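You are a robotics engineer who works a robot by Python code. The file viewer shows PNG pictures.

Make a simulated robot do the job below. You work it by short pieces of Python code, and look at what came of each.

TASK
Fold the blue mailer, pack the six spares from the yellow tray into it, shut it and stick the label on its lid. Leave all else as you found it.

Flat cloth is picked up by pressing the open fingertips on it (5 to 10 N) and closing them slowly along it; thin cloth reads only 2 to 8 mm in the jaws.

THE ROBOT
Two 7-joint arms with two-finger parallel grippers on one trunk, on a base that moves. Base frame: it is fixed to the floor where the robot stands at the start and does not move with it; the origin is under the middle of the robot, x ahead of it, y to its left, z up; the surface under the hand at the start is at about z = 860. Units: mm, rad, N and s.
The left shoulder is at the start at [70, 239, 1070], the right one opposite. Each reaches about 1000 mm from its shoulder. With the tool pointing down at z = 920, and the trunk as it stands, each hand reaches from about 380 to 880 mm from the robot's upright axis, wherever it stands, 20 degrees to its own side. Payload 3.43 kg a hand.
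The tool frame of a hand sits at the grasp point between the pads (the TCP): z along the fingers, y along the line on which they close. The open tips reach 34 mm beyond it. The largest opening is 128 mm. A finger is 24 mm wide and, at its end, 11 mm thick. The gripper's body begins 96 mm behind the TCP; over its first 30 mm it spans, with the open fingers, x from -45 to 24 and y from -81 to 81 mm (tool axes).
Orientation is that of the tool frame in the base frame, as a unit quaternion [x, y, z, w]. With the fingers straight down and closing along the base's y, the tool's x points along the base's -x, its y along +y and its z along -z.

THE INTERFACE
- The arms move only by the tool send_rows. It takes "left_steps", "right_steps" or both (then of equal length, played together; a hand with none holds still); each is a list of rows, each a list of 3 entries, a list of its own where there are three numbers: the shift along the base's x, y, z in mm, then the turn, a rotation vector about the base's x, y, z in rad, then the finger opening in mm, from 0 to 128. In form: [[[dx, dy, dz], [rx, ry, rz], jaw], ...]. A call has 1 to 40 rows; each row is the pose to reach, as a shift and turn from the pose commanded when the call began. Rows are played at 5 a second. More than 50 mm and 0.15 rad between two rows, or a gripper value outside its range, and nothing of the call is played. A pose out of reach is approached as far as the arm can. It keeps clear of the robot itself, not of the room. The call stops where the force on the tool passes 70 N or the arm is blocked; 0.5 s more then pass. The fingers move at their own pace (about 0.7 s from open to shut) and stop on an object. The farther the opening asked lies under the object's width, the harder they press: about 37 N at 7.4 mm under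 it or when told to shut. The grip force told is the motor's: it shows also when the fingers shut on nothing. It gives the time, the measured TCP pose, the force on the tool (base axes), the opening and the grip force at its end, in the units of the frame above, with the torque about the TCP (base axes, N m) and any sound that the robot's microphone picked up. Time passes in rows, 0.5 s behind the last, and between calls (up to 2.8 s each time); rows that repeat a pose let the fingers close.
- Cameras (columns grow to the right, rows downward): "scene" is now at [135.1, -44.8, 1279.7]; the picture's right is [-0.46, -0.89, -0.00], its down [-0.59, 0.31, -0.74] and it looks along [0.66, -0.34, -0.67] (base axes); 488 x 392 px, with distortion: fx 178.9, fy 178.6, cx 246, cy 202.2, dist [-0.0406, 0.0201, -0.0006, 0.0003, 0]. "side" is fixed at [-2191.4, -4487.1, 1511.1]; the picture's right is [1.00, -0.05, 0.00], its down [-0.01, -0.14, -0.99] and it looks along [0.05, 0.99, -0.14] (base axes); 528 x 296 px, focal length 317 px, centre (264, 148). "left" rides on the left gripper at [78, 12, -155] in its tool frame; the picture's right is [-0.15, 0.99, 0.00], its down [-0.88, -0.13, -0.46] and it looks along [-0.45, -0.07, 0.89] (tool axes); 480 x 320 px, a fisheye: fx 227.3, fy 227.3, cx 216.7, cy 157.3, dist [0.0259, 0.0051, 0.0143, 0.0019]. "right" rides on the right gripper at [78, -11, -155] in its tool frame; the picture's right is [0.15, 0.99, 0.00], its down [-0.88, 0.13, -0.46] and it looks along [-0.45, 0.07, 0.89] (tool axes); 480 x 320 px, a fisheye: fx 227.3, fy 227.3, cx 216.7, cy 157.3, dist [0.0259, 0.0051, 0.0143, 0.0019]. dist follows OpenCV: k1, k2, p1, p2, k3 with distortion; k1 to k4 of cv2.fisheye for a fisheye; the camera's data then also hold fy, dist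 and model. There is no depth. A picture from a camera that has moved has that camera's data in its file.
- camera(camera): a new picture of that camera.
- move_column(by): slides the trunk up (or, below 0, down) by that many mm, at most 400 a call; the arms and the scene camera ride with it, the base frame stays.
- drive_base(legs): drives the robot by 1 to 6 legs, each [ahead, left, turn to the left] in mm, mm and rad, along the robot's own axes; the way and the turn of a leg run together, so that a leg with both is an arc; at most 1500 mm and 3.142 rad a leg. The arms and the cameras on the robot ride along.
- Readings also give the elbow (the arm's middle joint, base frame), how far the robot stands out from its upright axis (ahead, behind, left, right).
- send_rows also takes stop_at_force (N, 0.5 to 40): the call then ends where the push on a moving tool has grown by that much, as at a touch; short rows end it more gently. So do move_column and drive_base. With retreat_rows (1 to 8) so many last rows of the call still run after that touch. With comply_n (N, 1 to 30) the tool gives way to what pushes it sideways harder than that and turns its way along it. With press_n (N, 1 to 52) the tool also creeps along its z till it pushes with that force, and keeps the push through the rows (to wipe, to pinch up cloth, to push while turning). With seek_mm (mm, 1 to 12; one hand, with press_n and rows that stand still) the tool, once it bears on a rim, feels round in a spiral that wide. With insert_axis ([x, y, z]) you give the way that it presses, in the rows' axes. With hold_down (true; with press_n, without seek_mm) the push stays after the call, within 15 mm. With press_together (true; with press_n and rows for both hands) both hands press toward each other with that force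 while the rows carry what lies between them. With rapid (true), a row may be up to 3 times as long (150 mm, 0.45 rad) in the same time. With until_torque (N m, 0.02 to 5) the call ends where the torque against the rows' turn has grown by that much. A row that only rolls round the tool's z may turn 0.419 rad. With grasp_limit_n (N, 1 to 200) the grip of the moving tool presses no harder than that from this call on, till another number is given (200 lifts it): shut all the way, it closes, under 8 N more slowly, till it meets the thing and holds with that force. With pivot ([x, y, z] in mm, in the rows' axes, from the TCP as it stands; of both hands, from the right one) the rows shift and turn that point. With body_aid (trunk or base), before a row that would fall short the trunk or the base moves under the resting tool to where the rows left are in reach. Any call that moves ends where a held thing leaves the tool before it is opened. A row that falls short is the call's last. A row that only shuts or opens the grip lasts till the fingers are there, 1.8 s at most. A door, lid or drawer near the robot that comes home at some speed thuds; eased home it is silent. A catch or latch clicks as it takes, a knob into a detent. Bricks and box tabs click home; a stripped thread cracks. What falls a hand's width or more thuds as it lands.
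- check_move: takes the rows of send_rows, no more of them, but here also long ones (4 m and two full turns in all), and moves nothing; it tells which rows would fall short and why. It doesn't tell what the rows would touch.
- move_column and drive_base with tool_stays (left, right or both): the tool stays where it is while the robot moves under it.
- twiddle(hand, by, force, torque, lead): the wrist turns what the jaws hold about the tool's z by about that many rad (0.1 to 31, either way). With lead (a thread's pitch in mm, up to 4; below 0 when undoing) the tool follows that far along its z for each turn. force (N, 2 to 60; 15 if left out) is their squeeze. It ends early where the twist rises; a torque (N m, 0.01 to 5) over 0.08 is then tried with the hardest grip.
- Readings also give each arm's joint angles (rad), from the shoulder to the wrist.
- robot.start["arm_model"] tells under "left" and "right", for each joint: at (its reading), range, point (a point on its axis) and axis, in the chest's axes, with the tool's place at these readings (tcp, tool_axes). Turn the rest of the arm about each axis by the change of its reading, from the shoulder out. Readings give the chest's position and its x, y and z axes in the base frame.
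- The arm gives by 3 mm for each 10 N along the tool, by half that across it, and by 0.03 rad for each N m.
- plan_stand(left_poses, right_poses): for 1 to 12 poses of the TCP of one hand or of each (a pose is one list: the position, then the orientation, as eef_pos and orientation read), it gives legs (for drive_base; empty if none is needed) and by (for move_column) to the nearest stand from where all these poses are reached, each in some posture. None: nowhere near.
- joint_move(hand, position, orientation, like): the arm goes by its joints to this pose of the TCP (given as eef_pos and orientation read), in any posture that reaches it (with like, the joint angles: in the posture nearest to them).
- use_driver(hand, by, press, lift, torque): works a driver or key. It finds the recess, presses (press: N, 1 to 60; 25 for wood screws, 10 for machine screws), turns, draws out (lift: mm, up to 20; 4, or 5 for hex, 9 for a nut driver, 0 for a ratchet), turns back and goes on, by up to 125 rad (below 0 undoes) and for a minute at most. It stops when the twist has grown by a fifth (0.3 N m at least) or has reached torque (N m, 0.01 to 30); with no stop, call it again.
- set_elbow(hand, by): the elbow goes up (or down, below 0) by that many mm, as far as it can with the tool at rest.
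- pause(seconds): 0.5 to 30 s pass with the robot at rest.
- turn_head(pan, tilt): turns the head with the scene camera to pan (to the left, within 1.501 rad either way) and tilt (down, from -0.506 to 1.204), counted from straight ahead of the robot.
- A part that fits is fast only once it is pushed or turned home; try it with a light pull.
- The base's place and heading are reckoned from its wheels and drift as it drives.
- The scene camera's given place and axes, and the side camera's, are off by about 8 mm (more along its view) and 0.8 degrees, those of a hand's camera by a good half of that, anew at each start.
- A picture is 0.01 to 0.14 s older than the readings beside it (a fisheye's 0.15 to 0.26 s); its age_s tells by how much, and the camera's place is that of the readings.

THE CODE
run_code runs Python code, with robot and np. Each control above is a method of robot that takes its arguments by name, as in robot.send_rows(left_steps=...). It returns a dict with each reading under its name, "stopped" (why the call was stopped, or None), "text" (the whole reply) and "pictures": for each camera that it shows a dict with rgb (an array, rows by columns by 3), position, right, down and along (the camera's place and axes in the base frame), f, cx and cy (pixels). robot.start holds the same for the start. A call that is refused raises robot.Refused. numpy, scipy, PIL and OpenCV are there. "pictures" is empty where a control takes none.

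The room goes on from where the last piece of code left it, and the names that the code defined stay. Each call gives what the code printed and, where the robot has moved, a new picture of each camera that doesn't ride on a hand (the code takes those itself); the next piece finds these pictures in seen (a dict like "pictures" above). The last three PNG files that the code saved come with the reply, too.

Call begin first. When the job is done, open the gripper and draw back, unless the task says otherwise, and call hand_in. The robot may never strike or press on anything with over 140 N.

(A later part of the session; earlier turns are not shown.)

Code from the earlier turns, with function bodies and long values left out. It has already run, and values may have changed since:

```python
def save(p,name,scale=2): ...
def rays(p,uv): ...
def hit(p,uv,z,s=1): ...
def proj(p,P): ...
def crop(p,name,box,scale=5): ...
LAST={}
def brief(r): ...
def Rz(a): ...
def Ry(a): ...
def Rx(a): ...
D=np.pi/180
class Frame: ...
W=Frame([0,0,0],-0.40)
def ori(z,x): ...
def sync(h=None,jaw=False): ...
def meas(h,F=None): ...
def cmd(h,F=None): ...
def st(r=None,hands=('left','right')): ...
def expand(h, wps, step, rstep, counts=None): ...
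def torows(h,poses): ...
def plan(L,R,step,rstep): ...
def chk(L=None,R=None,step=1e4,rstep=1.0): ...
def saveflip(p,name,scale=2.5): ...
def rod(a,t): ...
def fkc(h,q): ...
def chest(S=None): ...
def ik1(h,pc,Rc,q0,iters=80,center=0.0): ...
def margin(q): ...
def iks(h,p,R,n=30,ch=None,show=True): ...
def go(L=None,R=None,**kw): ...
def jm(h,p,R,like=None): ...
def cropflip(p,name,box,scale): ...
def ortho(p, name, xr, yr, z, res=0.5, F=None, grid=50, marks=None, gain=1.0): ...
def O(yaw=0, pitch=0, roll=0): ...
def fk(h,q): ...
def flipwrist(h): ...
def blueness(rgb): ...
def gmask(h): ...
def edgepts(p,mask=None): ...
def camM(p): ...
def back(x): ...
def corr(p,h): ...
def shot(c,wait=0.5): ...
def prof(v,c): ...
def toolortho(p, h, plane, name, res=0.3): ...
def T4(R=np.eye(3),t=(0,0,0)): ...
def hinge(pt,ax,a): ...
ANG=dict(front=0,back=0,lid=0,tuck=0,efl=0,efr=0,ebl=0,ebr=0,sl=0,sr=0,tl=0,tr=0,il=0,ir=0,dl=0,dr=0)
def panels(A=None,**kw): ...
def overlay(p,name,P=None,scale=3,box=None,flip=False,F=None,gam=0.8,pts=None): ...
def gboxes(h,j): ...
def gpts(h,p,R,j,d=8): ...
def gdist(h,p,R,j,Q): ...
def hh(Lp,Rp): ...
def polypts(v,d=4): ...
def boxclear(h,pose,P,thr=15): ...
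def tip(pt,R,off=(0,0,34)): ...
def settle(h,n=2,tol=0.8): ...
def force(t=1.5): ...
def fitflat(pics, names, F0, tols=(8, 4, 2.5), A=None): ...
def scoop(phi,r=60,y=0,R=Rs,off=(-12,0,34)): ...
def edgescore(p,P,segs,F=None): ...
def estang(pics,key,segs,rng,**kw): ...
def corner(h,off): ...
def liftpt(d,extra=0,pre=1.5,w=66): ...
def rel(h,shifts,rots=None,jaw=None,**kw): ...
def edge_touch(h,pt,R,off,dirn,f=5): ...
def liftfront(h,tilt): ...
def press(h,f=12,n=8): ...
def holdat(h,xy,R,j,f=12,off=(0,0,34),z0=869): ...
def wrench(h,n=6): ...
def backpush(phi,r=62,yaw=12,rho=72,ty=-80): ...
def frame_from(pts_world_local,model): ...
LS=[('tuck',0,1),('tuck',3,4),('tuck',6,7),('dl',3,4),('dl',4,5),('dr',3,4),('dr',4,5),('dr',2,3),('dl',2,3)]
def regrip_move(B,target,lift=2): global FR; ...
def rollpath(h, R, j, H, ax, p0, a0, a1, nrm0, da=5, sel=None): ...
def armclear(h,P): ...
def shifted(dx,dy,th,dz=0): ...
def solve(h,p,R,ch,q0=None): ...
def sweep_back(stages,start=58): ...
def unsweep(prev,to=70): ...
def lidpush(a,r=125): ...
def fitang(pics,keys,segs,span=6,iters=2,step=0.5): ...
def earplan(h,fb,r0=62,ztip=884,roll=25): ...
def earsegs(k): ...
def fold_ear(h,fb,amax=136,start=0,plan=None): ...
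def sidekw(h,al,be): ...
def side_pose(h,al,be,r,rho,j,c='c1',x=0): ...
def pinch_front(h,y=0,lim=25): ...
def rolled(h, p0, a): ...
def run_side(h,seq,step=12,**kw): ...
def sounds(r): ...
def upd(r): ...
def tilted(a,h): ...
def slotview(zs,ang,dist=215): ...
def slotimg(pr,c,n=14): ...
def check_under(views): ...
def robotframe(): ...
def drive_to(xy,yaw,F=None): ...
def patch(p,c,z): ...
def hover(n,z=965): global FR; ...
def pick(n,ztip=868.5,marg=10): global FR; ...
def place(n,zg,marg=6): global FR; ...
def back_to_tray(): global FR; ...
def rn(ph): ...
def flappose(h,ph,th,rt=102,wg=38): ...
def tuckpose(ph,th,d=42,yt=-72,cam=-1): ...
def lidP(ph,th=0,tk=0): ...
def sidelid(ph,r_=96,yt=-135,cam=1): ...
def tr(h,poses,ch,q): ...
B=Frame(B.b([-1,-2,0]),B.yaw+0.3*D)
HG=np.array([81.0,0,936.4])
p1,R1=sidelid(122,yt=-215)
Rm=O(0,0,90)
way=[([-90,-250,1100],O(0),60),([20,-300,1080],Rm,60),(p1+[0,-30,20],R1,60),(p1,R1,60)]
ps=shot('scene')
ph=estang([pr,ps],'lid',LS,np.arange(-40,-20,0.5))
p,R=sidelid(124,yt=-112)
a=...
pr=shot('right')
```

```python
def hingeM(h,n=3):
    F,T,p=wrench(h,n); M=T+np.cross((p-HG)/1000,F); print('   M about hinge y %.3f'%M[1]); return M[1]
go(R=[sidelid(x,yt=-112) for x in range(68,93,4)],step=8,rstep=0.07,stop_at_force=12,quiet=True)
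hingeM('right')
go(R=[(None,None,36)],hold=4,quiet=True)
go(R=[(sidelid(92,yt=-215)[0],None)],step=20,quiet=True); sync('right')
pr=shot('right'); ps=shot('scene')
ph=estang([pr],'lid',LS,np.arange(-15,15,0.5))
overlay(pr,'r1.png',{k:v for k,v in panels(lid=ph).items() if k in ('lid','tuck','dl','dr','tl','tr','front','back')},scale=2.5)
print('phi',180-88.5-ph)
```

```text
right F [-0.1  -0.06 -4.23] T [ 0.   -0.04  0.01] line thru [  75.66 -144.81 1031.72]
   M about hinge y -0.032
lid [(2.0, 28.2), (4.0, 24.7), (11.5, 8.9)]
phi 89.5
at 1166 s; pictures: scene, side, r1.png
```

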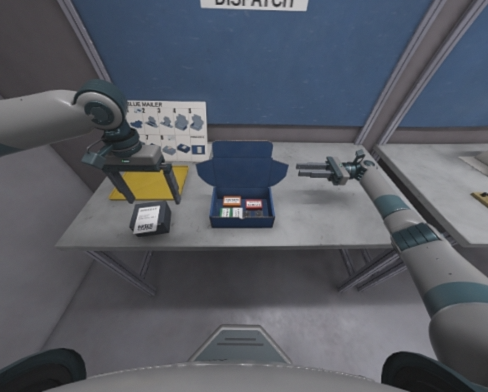

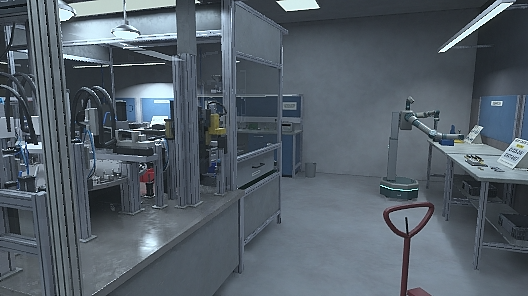

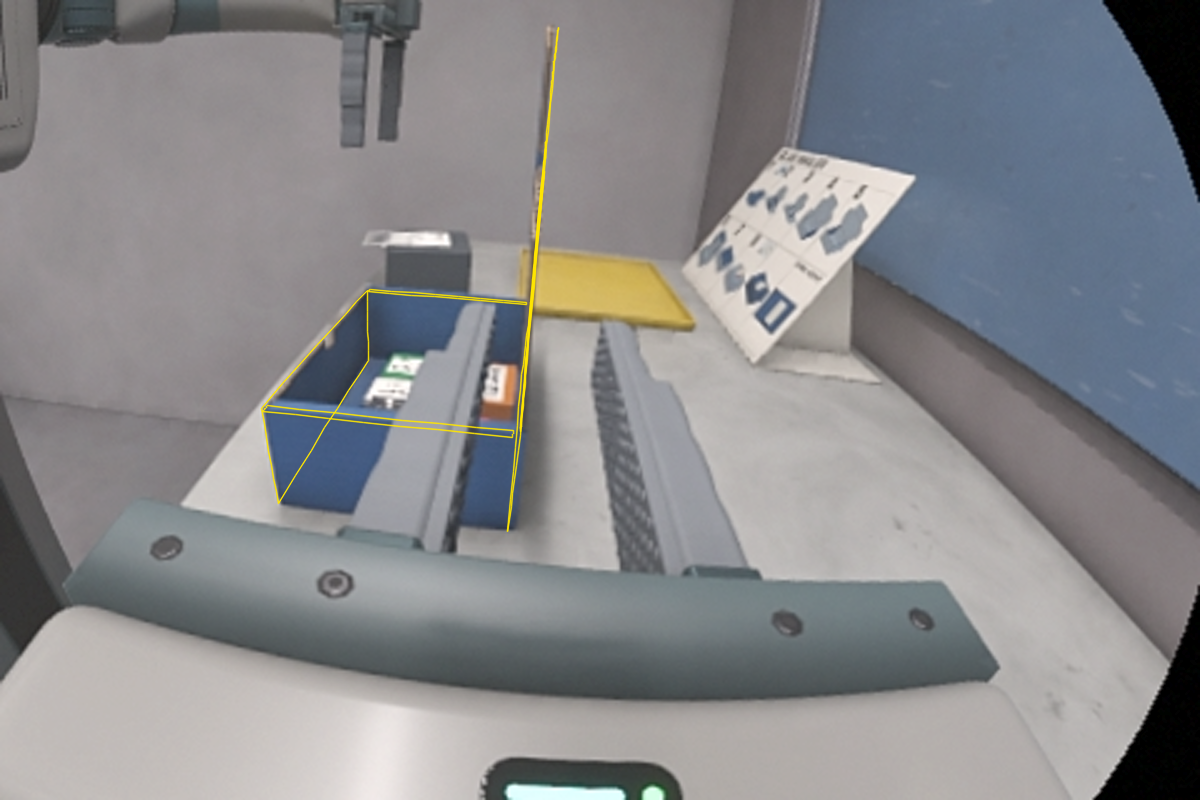

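```python
ANG['lid']=3.0; PH=88.5
go(R=[([40,-310,1090],O(0,0,90),40),([0,-280,1170],O(10),40)],quiet=True); sync('right')
r=upd(robot.move_column(by=50)); sync(); print(chest()[0])
pl_,Rl=flappose('left',PH,0,rt=175); pr_,Rr=flappose('right',PH,0,rt=175)
L=[([-20,240,1200],O(-50),40),(pl_+[0,40,25],Rl,40),(pl_,Rl,40)]; R=[([20,-240,1200],O(50),40),(pr_+[0,-40,25],Rr,40),(pr_,Rr,40)]
chk(L,R); go(L,R); settle('left',2); settle('right',2)
pl=shot('left'); pr=shot('right')
KS=('lid','tuck','dl','dr','tl','tr','front','back')
overlay(pl,'r1.png',{k:v for k,v in panels().items() if k in KS},scale=2.5)
overlay(pr,'r2.png',{k:v for k,v in panels().items() if k in KS},scale=2.5)
print(LAST['left_joint angles'],LAST['right_joint angles'],armclear('left',panels()),armclear('right',panels()))
```

```text
[ 197.2  360.6 1321.2]
every row is in reach
t=1177.3 stop=None
 left: p=[  79.   149.3 1146. ] cmd=[  75.5  147.8 1145.3] z=[ 0.03 -0.   -1.  ] x=[ 0.  1. -0.] T=[-0.01 -0.01  0.  ] F=[-0.1 -0.3 -0.9] gap=43.4 g=0.0 elb=[-143.3  413.5 1334.6]
 right: p=[  76.  -146.3 1146.5] cmd=[  75.5 -147.8 1145.3] z=[ 0.03  0.01 -1.  ] x=[ 0.   -1.   -0.01] T=[-0.03  0.01  0.01] F=[ 0.4 -0.3 -0.8] gap=39.5 g=0.1 elb=[-151.2 -405.5 1334.5]
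[1.59, 0.485, -1.429, 1.482, 1.552, -1.707, -0.567] [1.59, 0.482, -1.429, 1.464, 1.55, -1.702, -0.6] 232.42150095095818 232.593006596755
at 1181 s; pictures: scene, side, r1.png, r2.png
```

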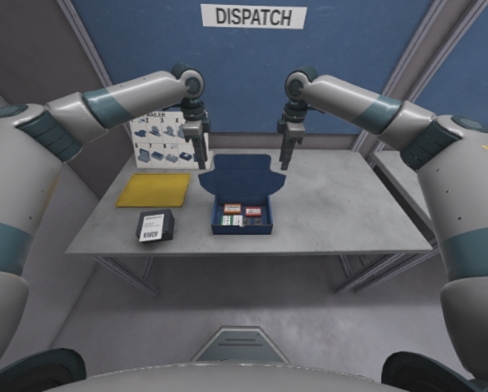

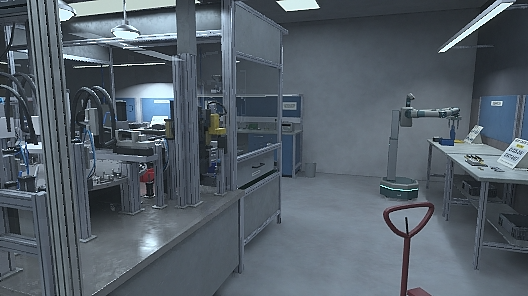

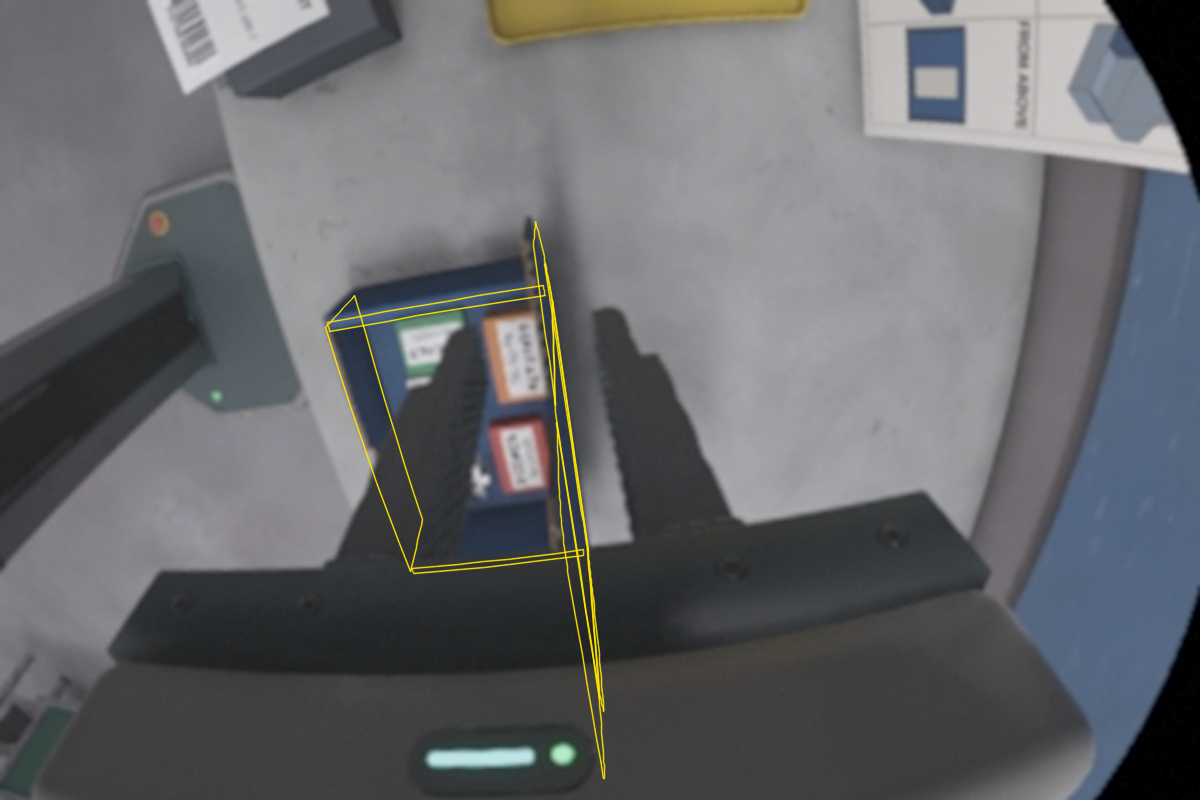

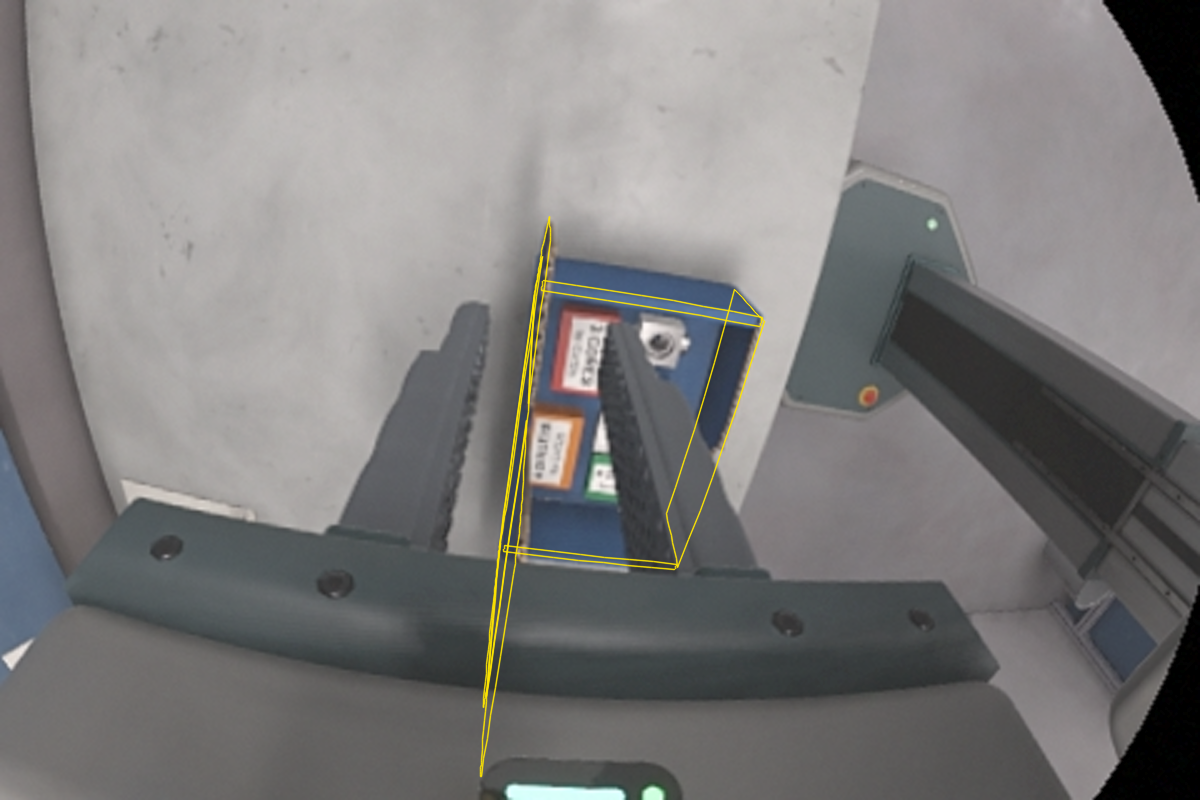

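```python
B=Frame(B.b([0,1,0]),B.yaw); FR=B; HG=np.array([80.5,0,936.4]); PH=87.8
def both(seq,j=None,**kw):
    L=[flappose('left',*a)+(() if j is None else (j,)) for a in seq]; R=[flappose('right',*a)+(() if j is None else (j,)) for a in seq]
    return go(L,R,**kw)
r=both([(PH,0,102)],40,step=10,stop_at_force=4)
assert not r['stopped']
settle('left',2); settle('right',2)
go(L=[(None,None,0)],R=[(None,None,0)],hold=7,grasp_limit_n=12)
for t in (15,30,45):
    r=both([(PH,x) for x in (t-10,t-5,t)],step=8,rstep=0.1,stop_at_force=14)
    if r['stopped']: break
pl=shot('left'); pr=shot('right')
overlay(pl,'r1.png',{k:v for k,v in lidP(PH,t).items() if k in KS},scale=2.5)
overlay(pr,'r2.png',{k:v for k,v in lidP(PH,t).items() if k in KS},scale=2.5)
```

```text
t=1183.9 stop=None
 left: p=[  72.8  147.4 1072.3] cmd=[  75.3  147.8 1072.3] z=[ 0.04 -0.   -1.  ] x=[ 0.  1. -0.] T=[-0.03  0.01 -0.01] F=[ 0.9 -0.3 -0.1] gap=39.7 g=0.1 elb=[-145.4  415.3 1294.6]
 right: p=[  75.9 -149.6 1072.7] cmd=[  75.3 -147.8 1072.3] z=[ 0.04  0.   -1.  ] x=[ 0. -1. -0.] T=[ 0.01  0.03 -0.01] F=[-0.5 -0.1  0. ] gap=39.5 g=0.1 elb=[-152.1 -412.3 1294.9]
t=1190.1 stop=None
 left: p=[  75.2  148.  1071.3] cmd=[  75.3  147.8 1072.3] z=[ 0.04 -0.   -1.  ] x=[ 0.  1. -0.] T=[-0.01 -0.09 -0.06] F=[-1.7 -0.1  0.2] gap=2.6 g=12.3 elb=[-144.   414.1 1293.9]
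 right: p=[  76.7 -147.5 1072.7] cmd=[  75.3 -147.8 1072.3] z=[ 0.04  0.01 -1.  ] x=[-0.   -1.   -0.01] T=[ 0.01  0.   -0.1 ] F=[ 1.8 -0.2  0.1] gap=2.3 g=13.0 elb=[-153.3 -408.1 1293.5]
t=1191.3 stop=None
 left: p=[  64.6  146.5 1071.2] cmd=[  65.5  146.5 1071.9] z=[ 0.04  0.   -1.  ] x=[-0.26  0.97 -0.01] T=[-0.09 -0.02 -0.11] F=[0.7 1.7 0.2] gap=2.6 g=12.8 elb=[-145.4  420.6 1294. ]
 right: p=[  66.3 -146.5 1070.9] cmd=[  65.5 -146.5 1071.9] z=[ 0.04  0.   -1.  ] x=[-0.26 -0.97 -0.01] T=[0.06 0.03 0.12] F=[-0.1 -2.   0.6] gap=2.3 g=12.9 elb=[-157.2 -416.1 1289.2]
t=1192.5 stop=None
 left: p=[  55.9  143.2 1070.6] cmd=[  56.3  142.7 1071.6] z=[ 0.04  0.   -1.  ] x=[-0.5   0.87 -0.02] T=[-0.02 -0.04 -0.12] F=[-0.7  1.1  1.1] gap=2.6 g=13.6 elb=[-149.9  422.  1286.8]
 right: p=[  57.4 -143.4 1071.1] cmd=[  56.3 -142.7 1071.6] z=[ 0.04  0.   -1.  ] x=[-0.49 -0.87 -0.02] T=[ 0.04 -0.    0.14] F=[ 0.6 -1.2 -0.3] gap=2.3 g=13.2 elb=[-154.4 -415.8 1284. ]
t=1193.7 stop=None
 left: p=[  48.4  136.4 1070.4] cmd=[  48.4  136.7 1071.3] z=[ 0.04 -0.   -1.  ] x=[-0.71  0.71 -0.03] T=[-0.09 -0.   -0.11] F=[0.8 0.9 0.6] gap=2.6 g=12.5 elb=[-146.5  422.  1285.3]
 right: p=[  47.2 -136.7 1071.1] cmd=[  48.4 -136.7 1071.3] z=[ 0.04  0.   -1.  ] x=[-0.7  -0.71 -0.03] T=[ 0.06 -0.03  0.17] F=[-1.3 -0.8 -0.1] gap=2.3 g=13.7 elb=[-158.  -416.7 1284.2]
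at 1195 s; pictures: scene, side, r1.png, r2.png
```

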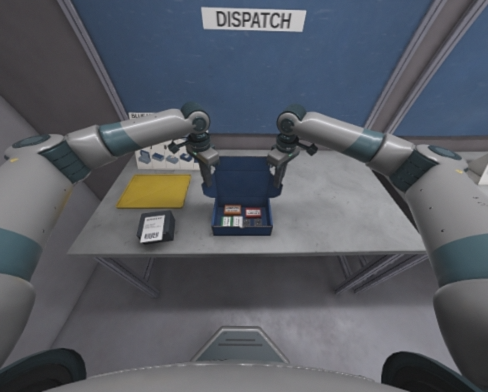

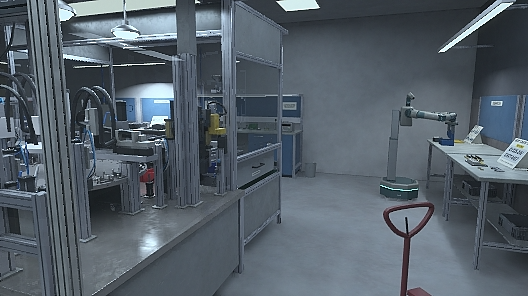

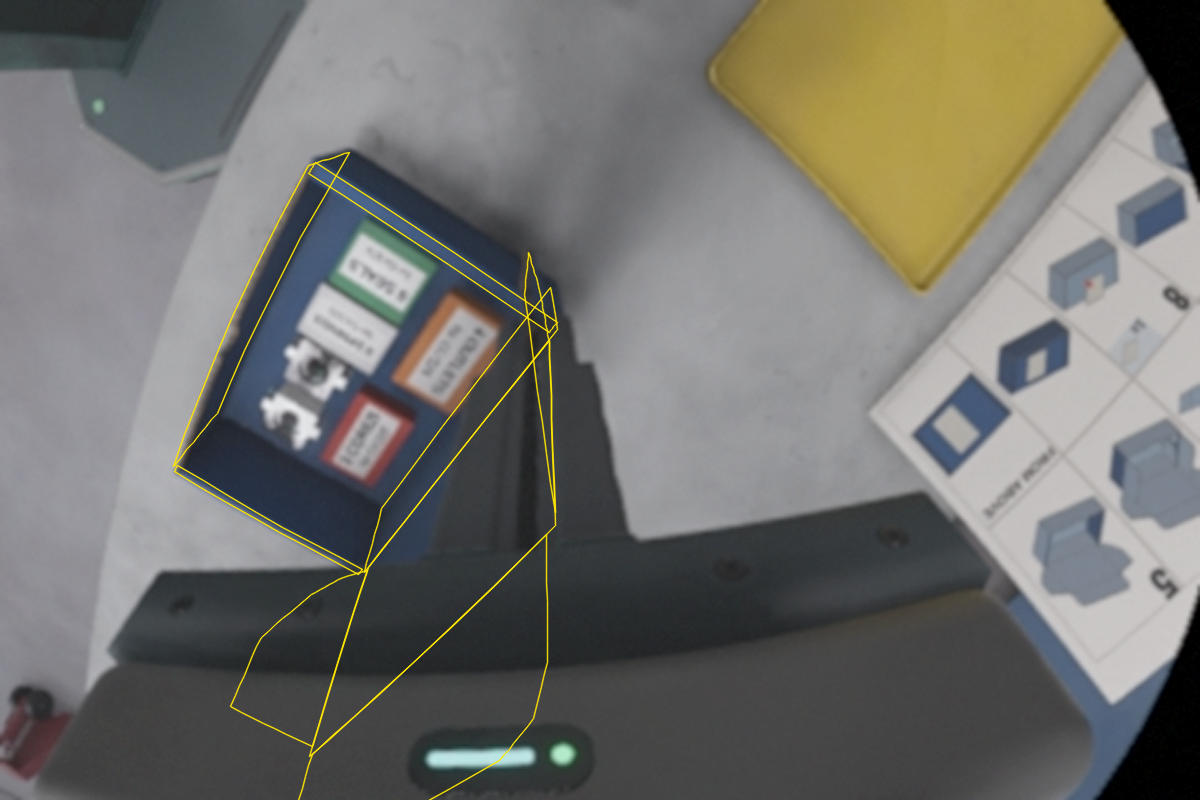

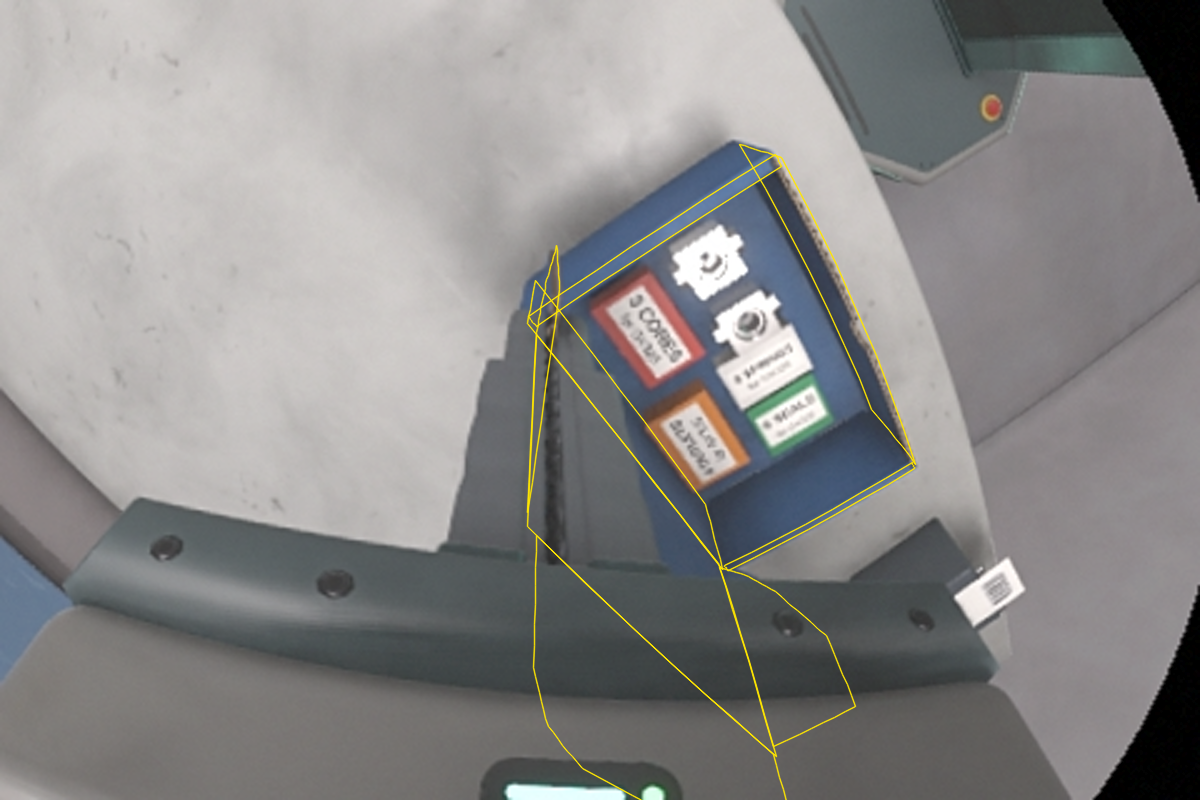

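```python
seq=[(PH,70),(PH,97),(70,97),(50,97),(32,97)]
chk([flappose('left',*a) for a in seq],[flappose('right',*a) for a in seq])
for t in (62,80,97):
    r=both([(PH,x) for x in (t-12,t-6,t)],step=8,rstep=0.11,stop_at_force=14)
    if r['stopped']: break
pl=shot('left'); pr=shot('right')
overlay(pl,'r1.png',{k:v for k,v in lidP(PH,t).items() if k in KS},scale=2.5,flip=True)
overlay(pr,'r2.png',{k:v for k,v in lidP(PH,t).items() if k in KS},scale=2.5,flip=True)
```

```text
every row is in reach
t=1196.5 stop=None
 left: p=[  41.8  127.9 1069.2] cmd=[  41.8  127.6 1071. ] z=[ 0.04  0.   -1.  ] x=[-0.88  0.47 -0.03] T=[ 0.06  0.03 -0.03] F=[-0.   1.6  1.3] gap=2.6 g=13.1 elb=[-144.5  415.3 1281.7]
 right: p=[  42.7 -128.7 1071. ] cmd=[  41.8 -127.6 1071. ] z=[ 0.04 -0.   -1.  ] x=[-0.88 -0.47 -0.04] T=[0.05 0.   0.12] F=[-0.2  1.3 -0.2] gap=2.3 g=12.6 elb=[-151.5 -411.8 1275.6]
t=1197.8 stop=None
 left: p=[  36.7  116.2 1069.2] cmd=[  37.9  116.4 1070.9] z=[ 0.04  0.   -1.  ] x=[-0.98  0.18 -0.04] T=[-0.   -0.12 -0.12] F=[ 0.8 -0.4 -0.4] gap=2.6 g=12.5 elb=[-143.5  404.4 1274.8]
 right: p=[  39.  -117.2 1070.9] cmd=[  37.9 -116.4 1070.9] z=[ 0.04  0.   -1.  ] x=[-0.98 -0.18 -0.04] T=[0.04 0.08 0.26] F=[-1.3  3.6 -0.4] gap=2.3 g=12.2 elb=[-153.5 -403.1 1272.4]
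t=1199.0 stop=None
 left: p=[  38.1  105.  1069.4] cmd=[  37.6  105.2 1070.9] z=[ 0.04  0.   -1.  ] x=[-0.99 -0.12 -0.04] T=[-0.05 -0.13 -0.17] F=[-0.1 -2.3 -0.2] gap=2.6 g=12.8 elb=[-140.1  395.8 1274.5]
 right: p=[  38.  -106.7 1071.1] cmd=[  37.6 -105.2 1070.9] z=[ 0.04 -0.   -1.  ] x=[-0.99  0.12 -0.04] T=[0.07 0.13 0.23] F=[-0.2  3.2 -0.1] gap=2.3 g=13.0 elb=[-150.2 -392.5 1271.3]
at 1200 s; pictures: scene, side, r1.png, r2.png
```

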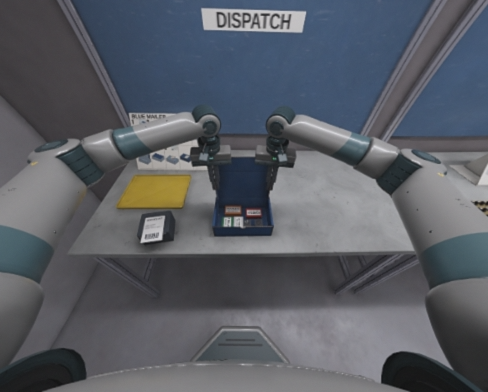

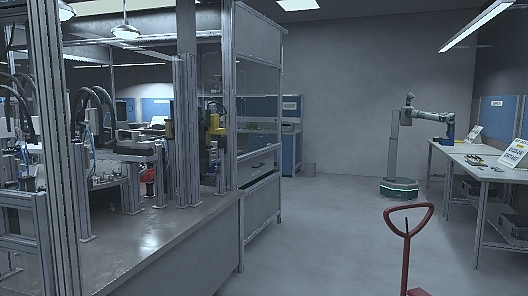

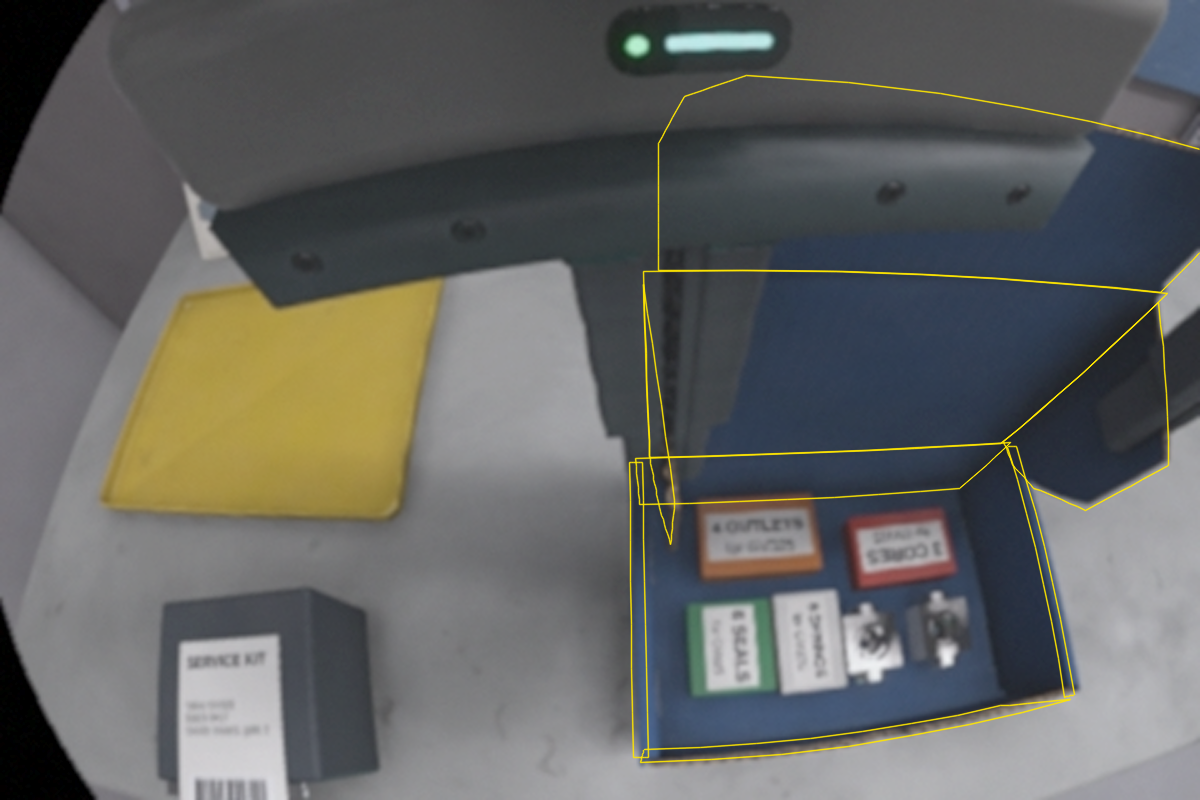

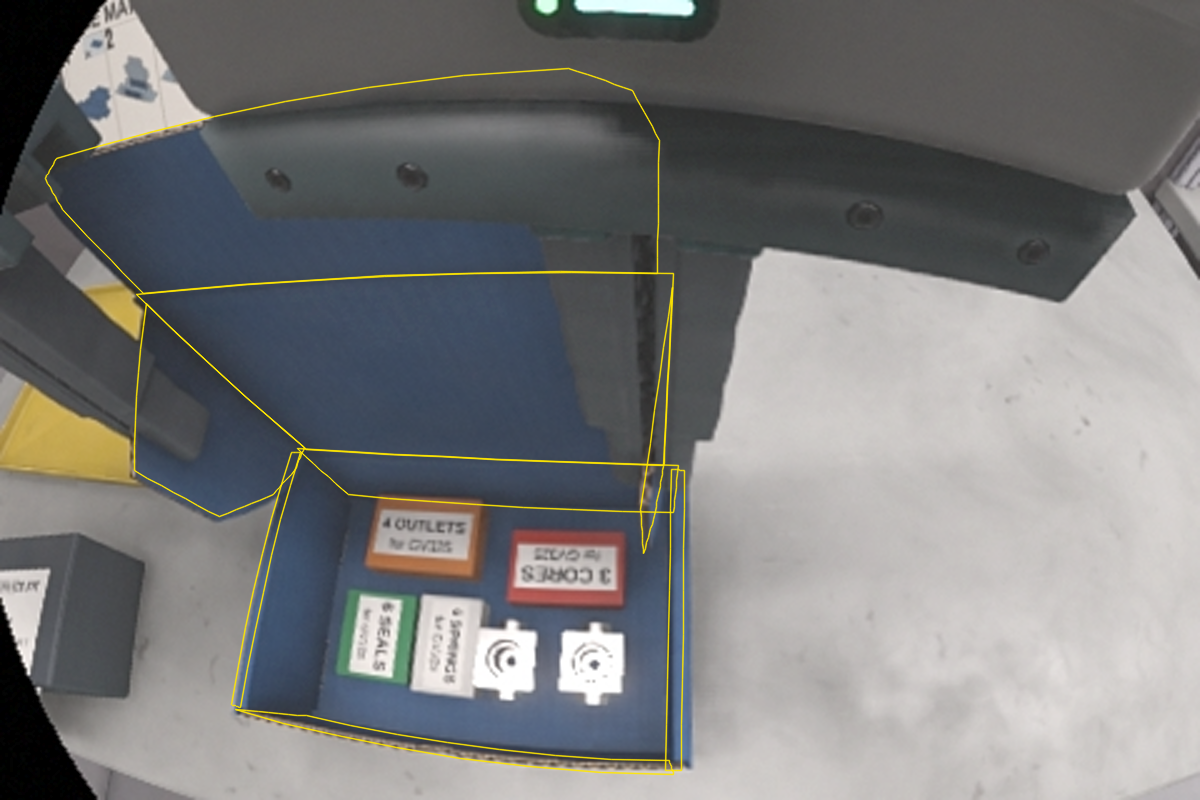

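```python
for a in (76,64,52,42,33):
    r=both([(x,97) for x in (a+7,a+3.5,a)],step=8,rstep=0.08,stop_at_force=12)
    if r['stopped']: break
pl=shot('left'); pr=shot('right')
overlay(pl,'r1.png',None,scale=2.5,flip=True,gam=0.6)
overlay(pr,'r2.png',None,scale=2.5,flip=True,gam=0.6)
overlay(pr,'r3.png',{k:v for k,v in lidP(a,97).items() if k in KS},scale=2.5,flip=True)
print(force(1.5))
```

```text
t=1201.9 stop=None
 left: p=[  10.4  104.1 1058. ] cmd=[  11.   105.2 1059.2] z=[ 0.24  0.   -0.97] x=[-0.96 -0.12 -0.24] T=[ 0.24 -0.04 -0.1 ] F=[-1.1 -2.8  0.5] gap=2.6 g=12.6 elb=[-154.8  425.9 1265.1]
 right: p=[  12.2 -107.4 1060.3] cmd=[  11.  -105.2 1059.2] z=[ 0.25  0.   -0.97] x=[-0.96  0.12 -0.25] T=[0.03 0.05 0.22] F=[ 0.4  2.4 -0.5] gap=2.3 g=12.9 elb=[-166.1 -423.3 1253.1]
t=1203.7 stop=None
 left: p=[ -13.   104.2 1042.9] cmd=[ -13.   105.2 1042.1] z=[ 0.44  0.   -0.9 ] x=[-0.89 -0.12 -0.43] T=[ 0.29  0.08 -0.09] F=[ 2.2 -3.1  1.7] gap=2.6 g=13.0 elb=[-165.5  438.7 1243.4]
 right: p=[ -13.2 -106.4 1042.9] cmd=[ -13.  -105.2 1042.1] z=[ 0.44  0.   -0.9 ] x=[-0.89  0.12 -0.44] T=[ 0.02 -0.05  0.15] F=[-0.6  2.9 -0.4] gap=2.3 g=13.1 elb=[-177.3 -440.5 1239.8]
t=1205.5 stop=None
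 left: p=[ -31.5  103.5 1020.6] cmd=[ -33.   105.2 1020.3] z=[ 0.62  0.   -0.79] x=[-0.78 -0.12 -0.61] T=[0.29 0.14 0.04] F=[ 2.6 -2.1  6.6] gap=2.6 g=13.3 elb=[-176.   443.2 1211.1]
 right: p=[ -32.4 -105.4 1020.3] cmd=[ -33.  -105.2 1020.3] z=[ 0.62  0.   -0.78] x=[-0.78  0.12 -0.62] T=[ 0.02 -0.18  0.19] F=[-2.2  2.1 -0.7] gap=2.3 g=13.1 elb=[-190.8 -443.5 1207.7]
t=1207.1 stop=None
 left: p=[-45.6 103.1 999.5] cmd=[-45.8 105.2 999.4] z=[ 0.75  0.01 -0.67] x=[-0.66 -0.12 -0.74] T=[ 0.32 -0.1   0.11] F=[ 1.  -1.6  4.8] gap=2.6 g=13.2 elb=[-185.   435.2 1180.2]
 right: p=[ -45.4 -107.1  999.2] cmd=[ -45.8 -105.2  999.4] z=[ 0.75  0.   -0.66] x=[-0.66  0.12 -0.74] T=[ 0.02 -0.08  0.2 ] F=[-0.6  1.7 -0.7] gap=2.3 g=13.1 elb=[-199.9 -442.6 1174.4]
t=1208.6 stop=None
 left: p=[-53.9 103.  982. ] cmd=[-54.1 105.2 978.8] z=[ 0.84  0.01 -0.54] x=[-0.54 -0.12 -0.83] T=[ 0.34 -0.03  0.1 ] F=[ 2.6 -3.7  4.3] gap=2.6 g=13.2 elb=[-196.1  432.5 1154.8]
 right: p=[ -54.  -106.3  979.8] cmd=[ -54.1 -105.2  978.8] z=[ 0.84  0.   -0.54] x=[-0.54  0.12 -0.83] T=[ 0.09 -0.11  0.24] F=[-1.6 -0.1 -0.7] gap=2.3 g=13.0 elb=[-209.5 -442.  1147.5]
{'left': array([ 2.4, -3.4,  4. ]), 'right': array([-1.9,  1.1, -0. ])}
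at 1211 s; pictures: scene, side, r1.png, r2.png, r3.png
```

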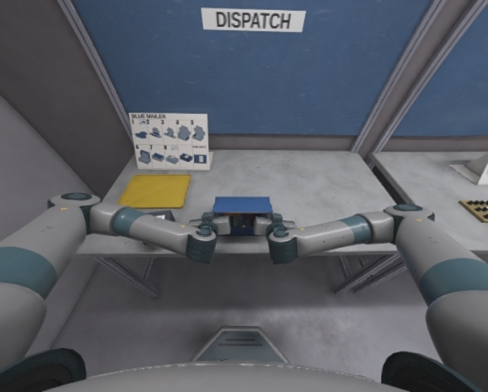

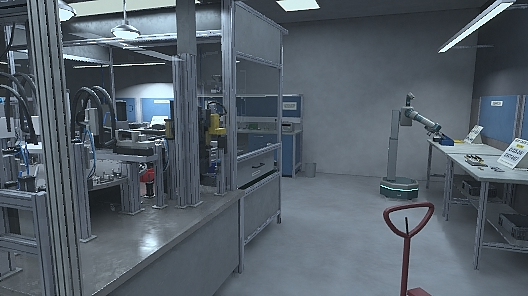

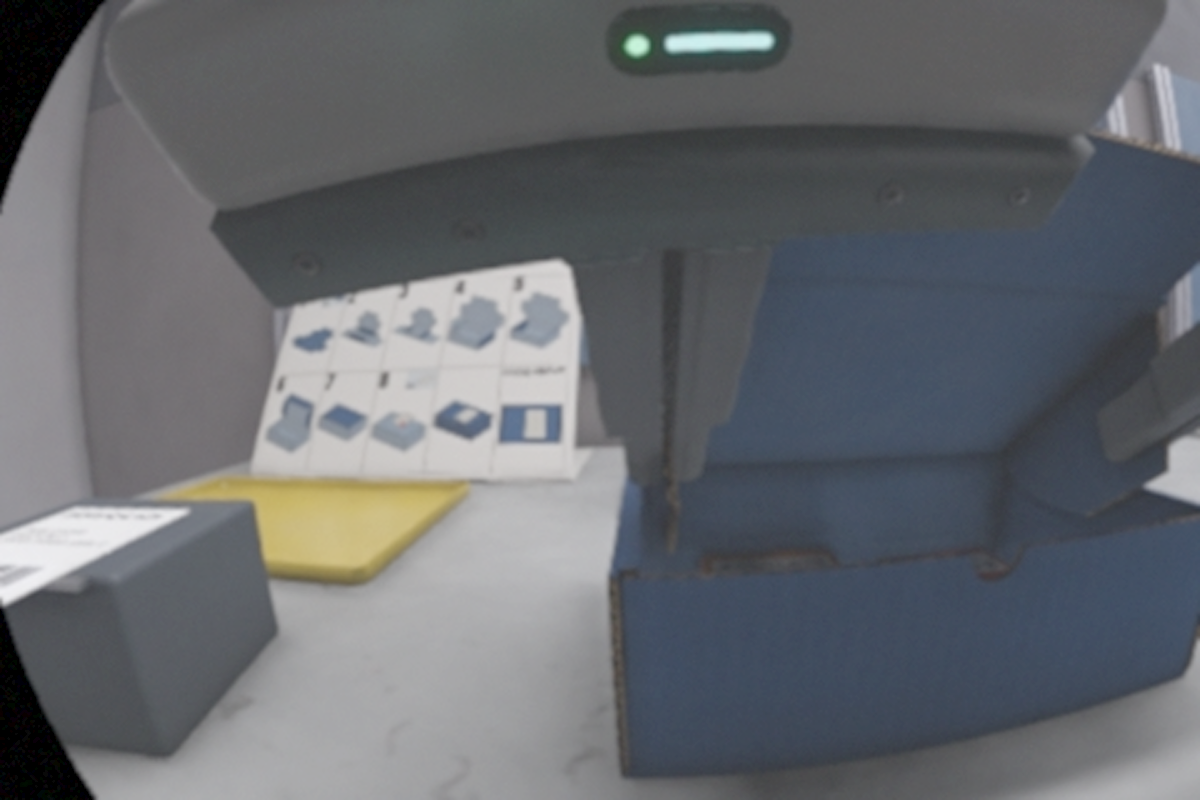

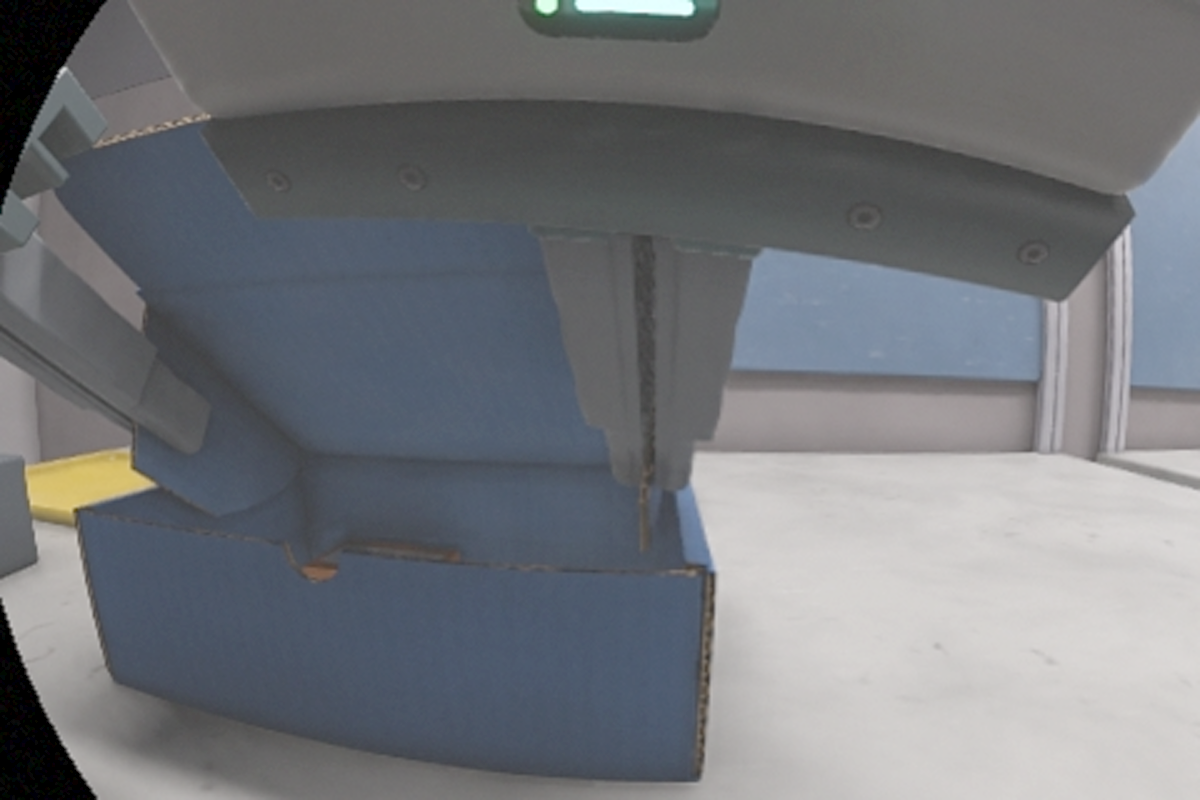

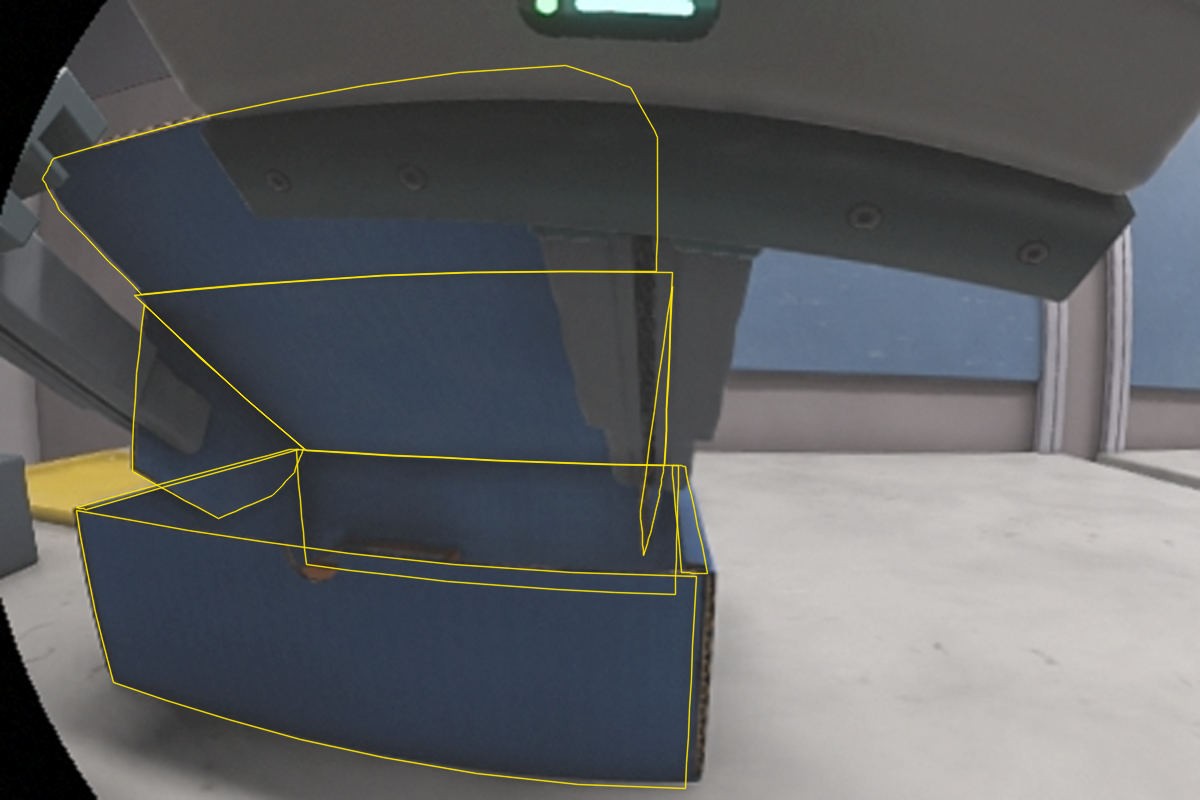

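```python
go(R=[(None,None,26)],hold=4,quiet=True)
p,R=flappose('right',33,97,rt=154)
r=go(R=[(p,R)],step=8,stop_at_force=5); assert not r['stopped']
r=go(R=[(p+[0,-40,0],R)],step=8,stop_at_force=5); assert not r['stopped']
pt,Rt=tuckpose(33.5,0,yt=-150,cam=1)
way=[(p+[0,-130,0],R,26),([-90,-300,1050],O(0,20,30),40),([-85,-270,1045],O(0,0,90),40),(pt,Rt,40)]
chk(R=way); go(R=way); settle('right',2)
pr=shot('right'); pl=shot('left')
overlay(pr,'r1.png',{k:v for k,v in lidP(33.5,89).items() if k in KS},scale=2.5,gam=0.6)
overlay(pl,'r2.png',None,scale=2.5,flip=True,gam=0.6)
print(LAST['right_joint angles'],force(1.5))
```

```text
t=1215.8 stop=None
 right: p=[ -96.3 -105.7 1007.1] cmd=[ -97.7 -105.2 1007.2] z=[ 0.84 -0.01 -0.54] x=[-0.54  0.12 -0.83] T=[-0.01 -0.02  0.02] F=[0.5 0.  0.2] gap=26.0 g=0.1 elb=[-207.9 -429.7 1142.3]
t=1217.9 stop=None
 right: p=[ -95.8 -145.5 1005.6] cmd=[ -97.7 -145.2 1007.2] z=[ 0.84 -0.01 -0.54] x=[-0.54  0.12 -0.83] T=[ 0.06  0.   -0.02] F=[ 0.9 -0.1 -0.2] gap=26.0 g=0.1 elb=[-233.4 -472.5 1157.9]
every row is in reach
t=1223.2 stop=None
 right: p=[ -82.1 -183.8 1043.1] cmd=[ -83.6 -184.  1045. ] z=[-0.    1.   -0.01] x=[-0.83  0.    0.55] T=[-0.01  0.01  0.01] F=[ 0.3  0.6 -0.6] gap=40.2 g=0.1 elb=[-383.  -566.  1107.4]
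[0.515, 0.92, -0.796, 1.672, 2.62, -1.044, 0.473] {'left': array([-0.1,  1.9,  2.5]), 'right': array([-0.1, -0.1,  0.1])}
at 1227 s; pictures: scene, side, r1.png, r2.png
```

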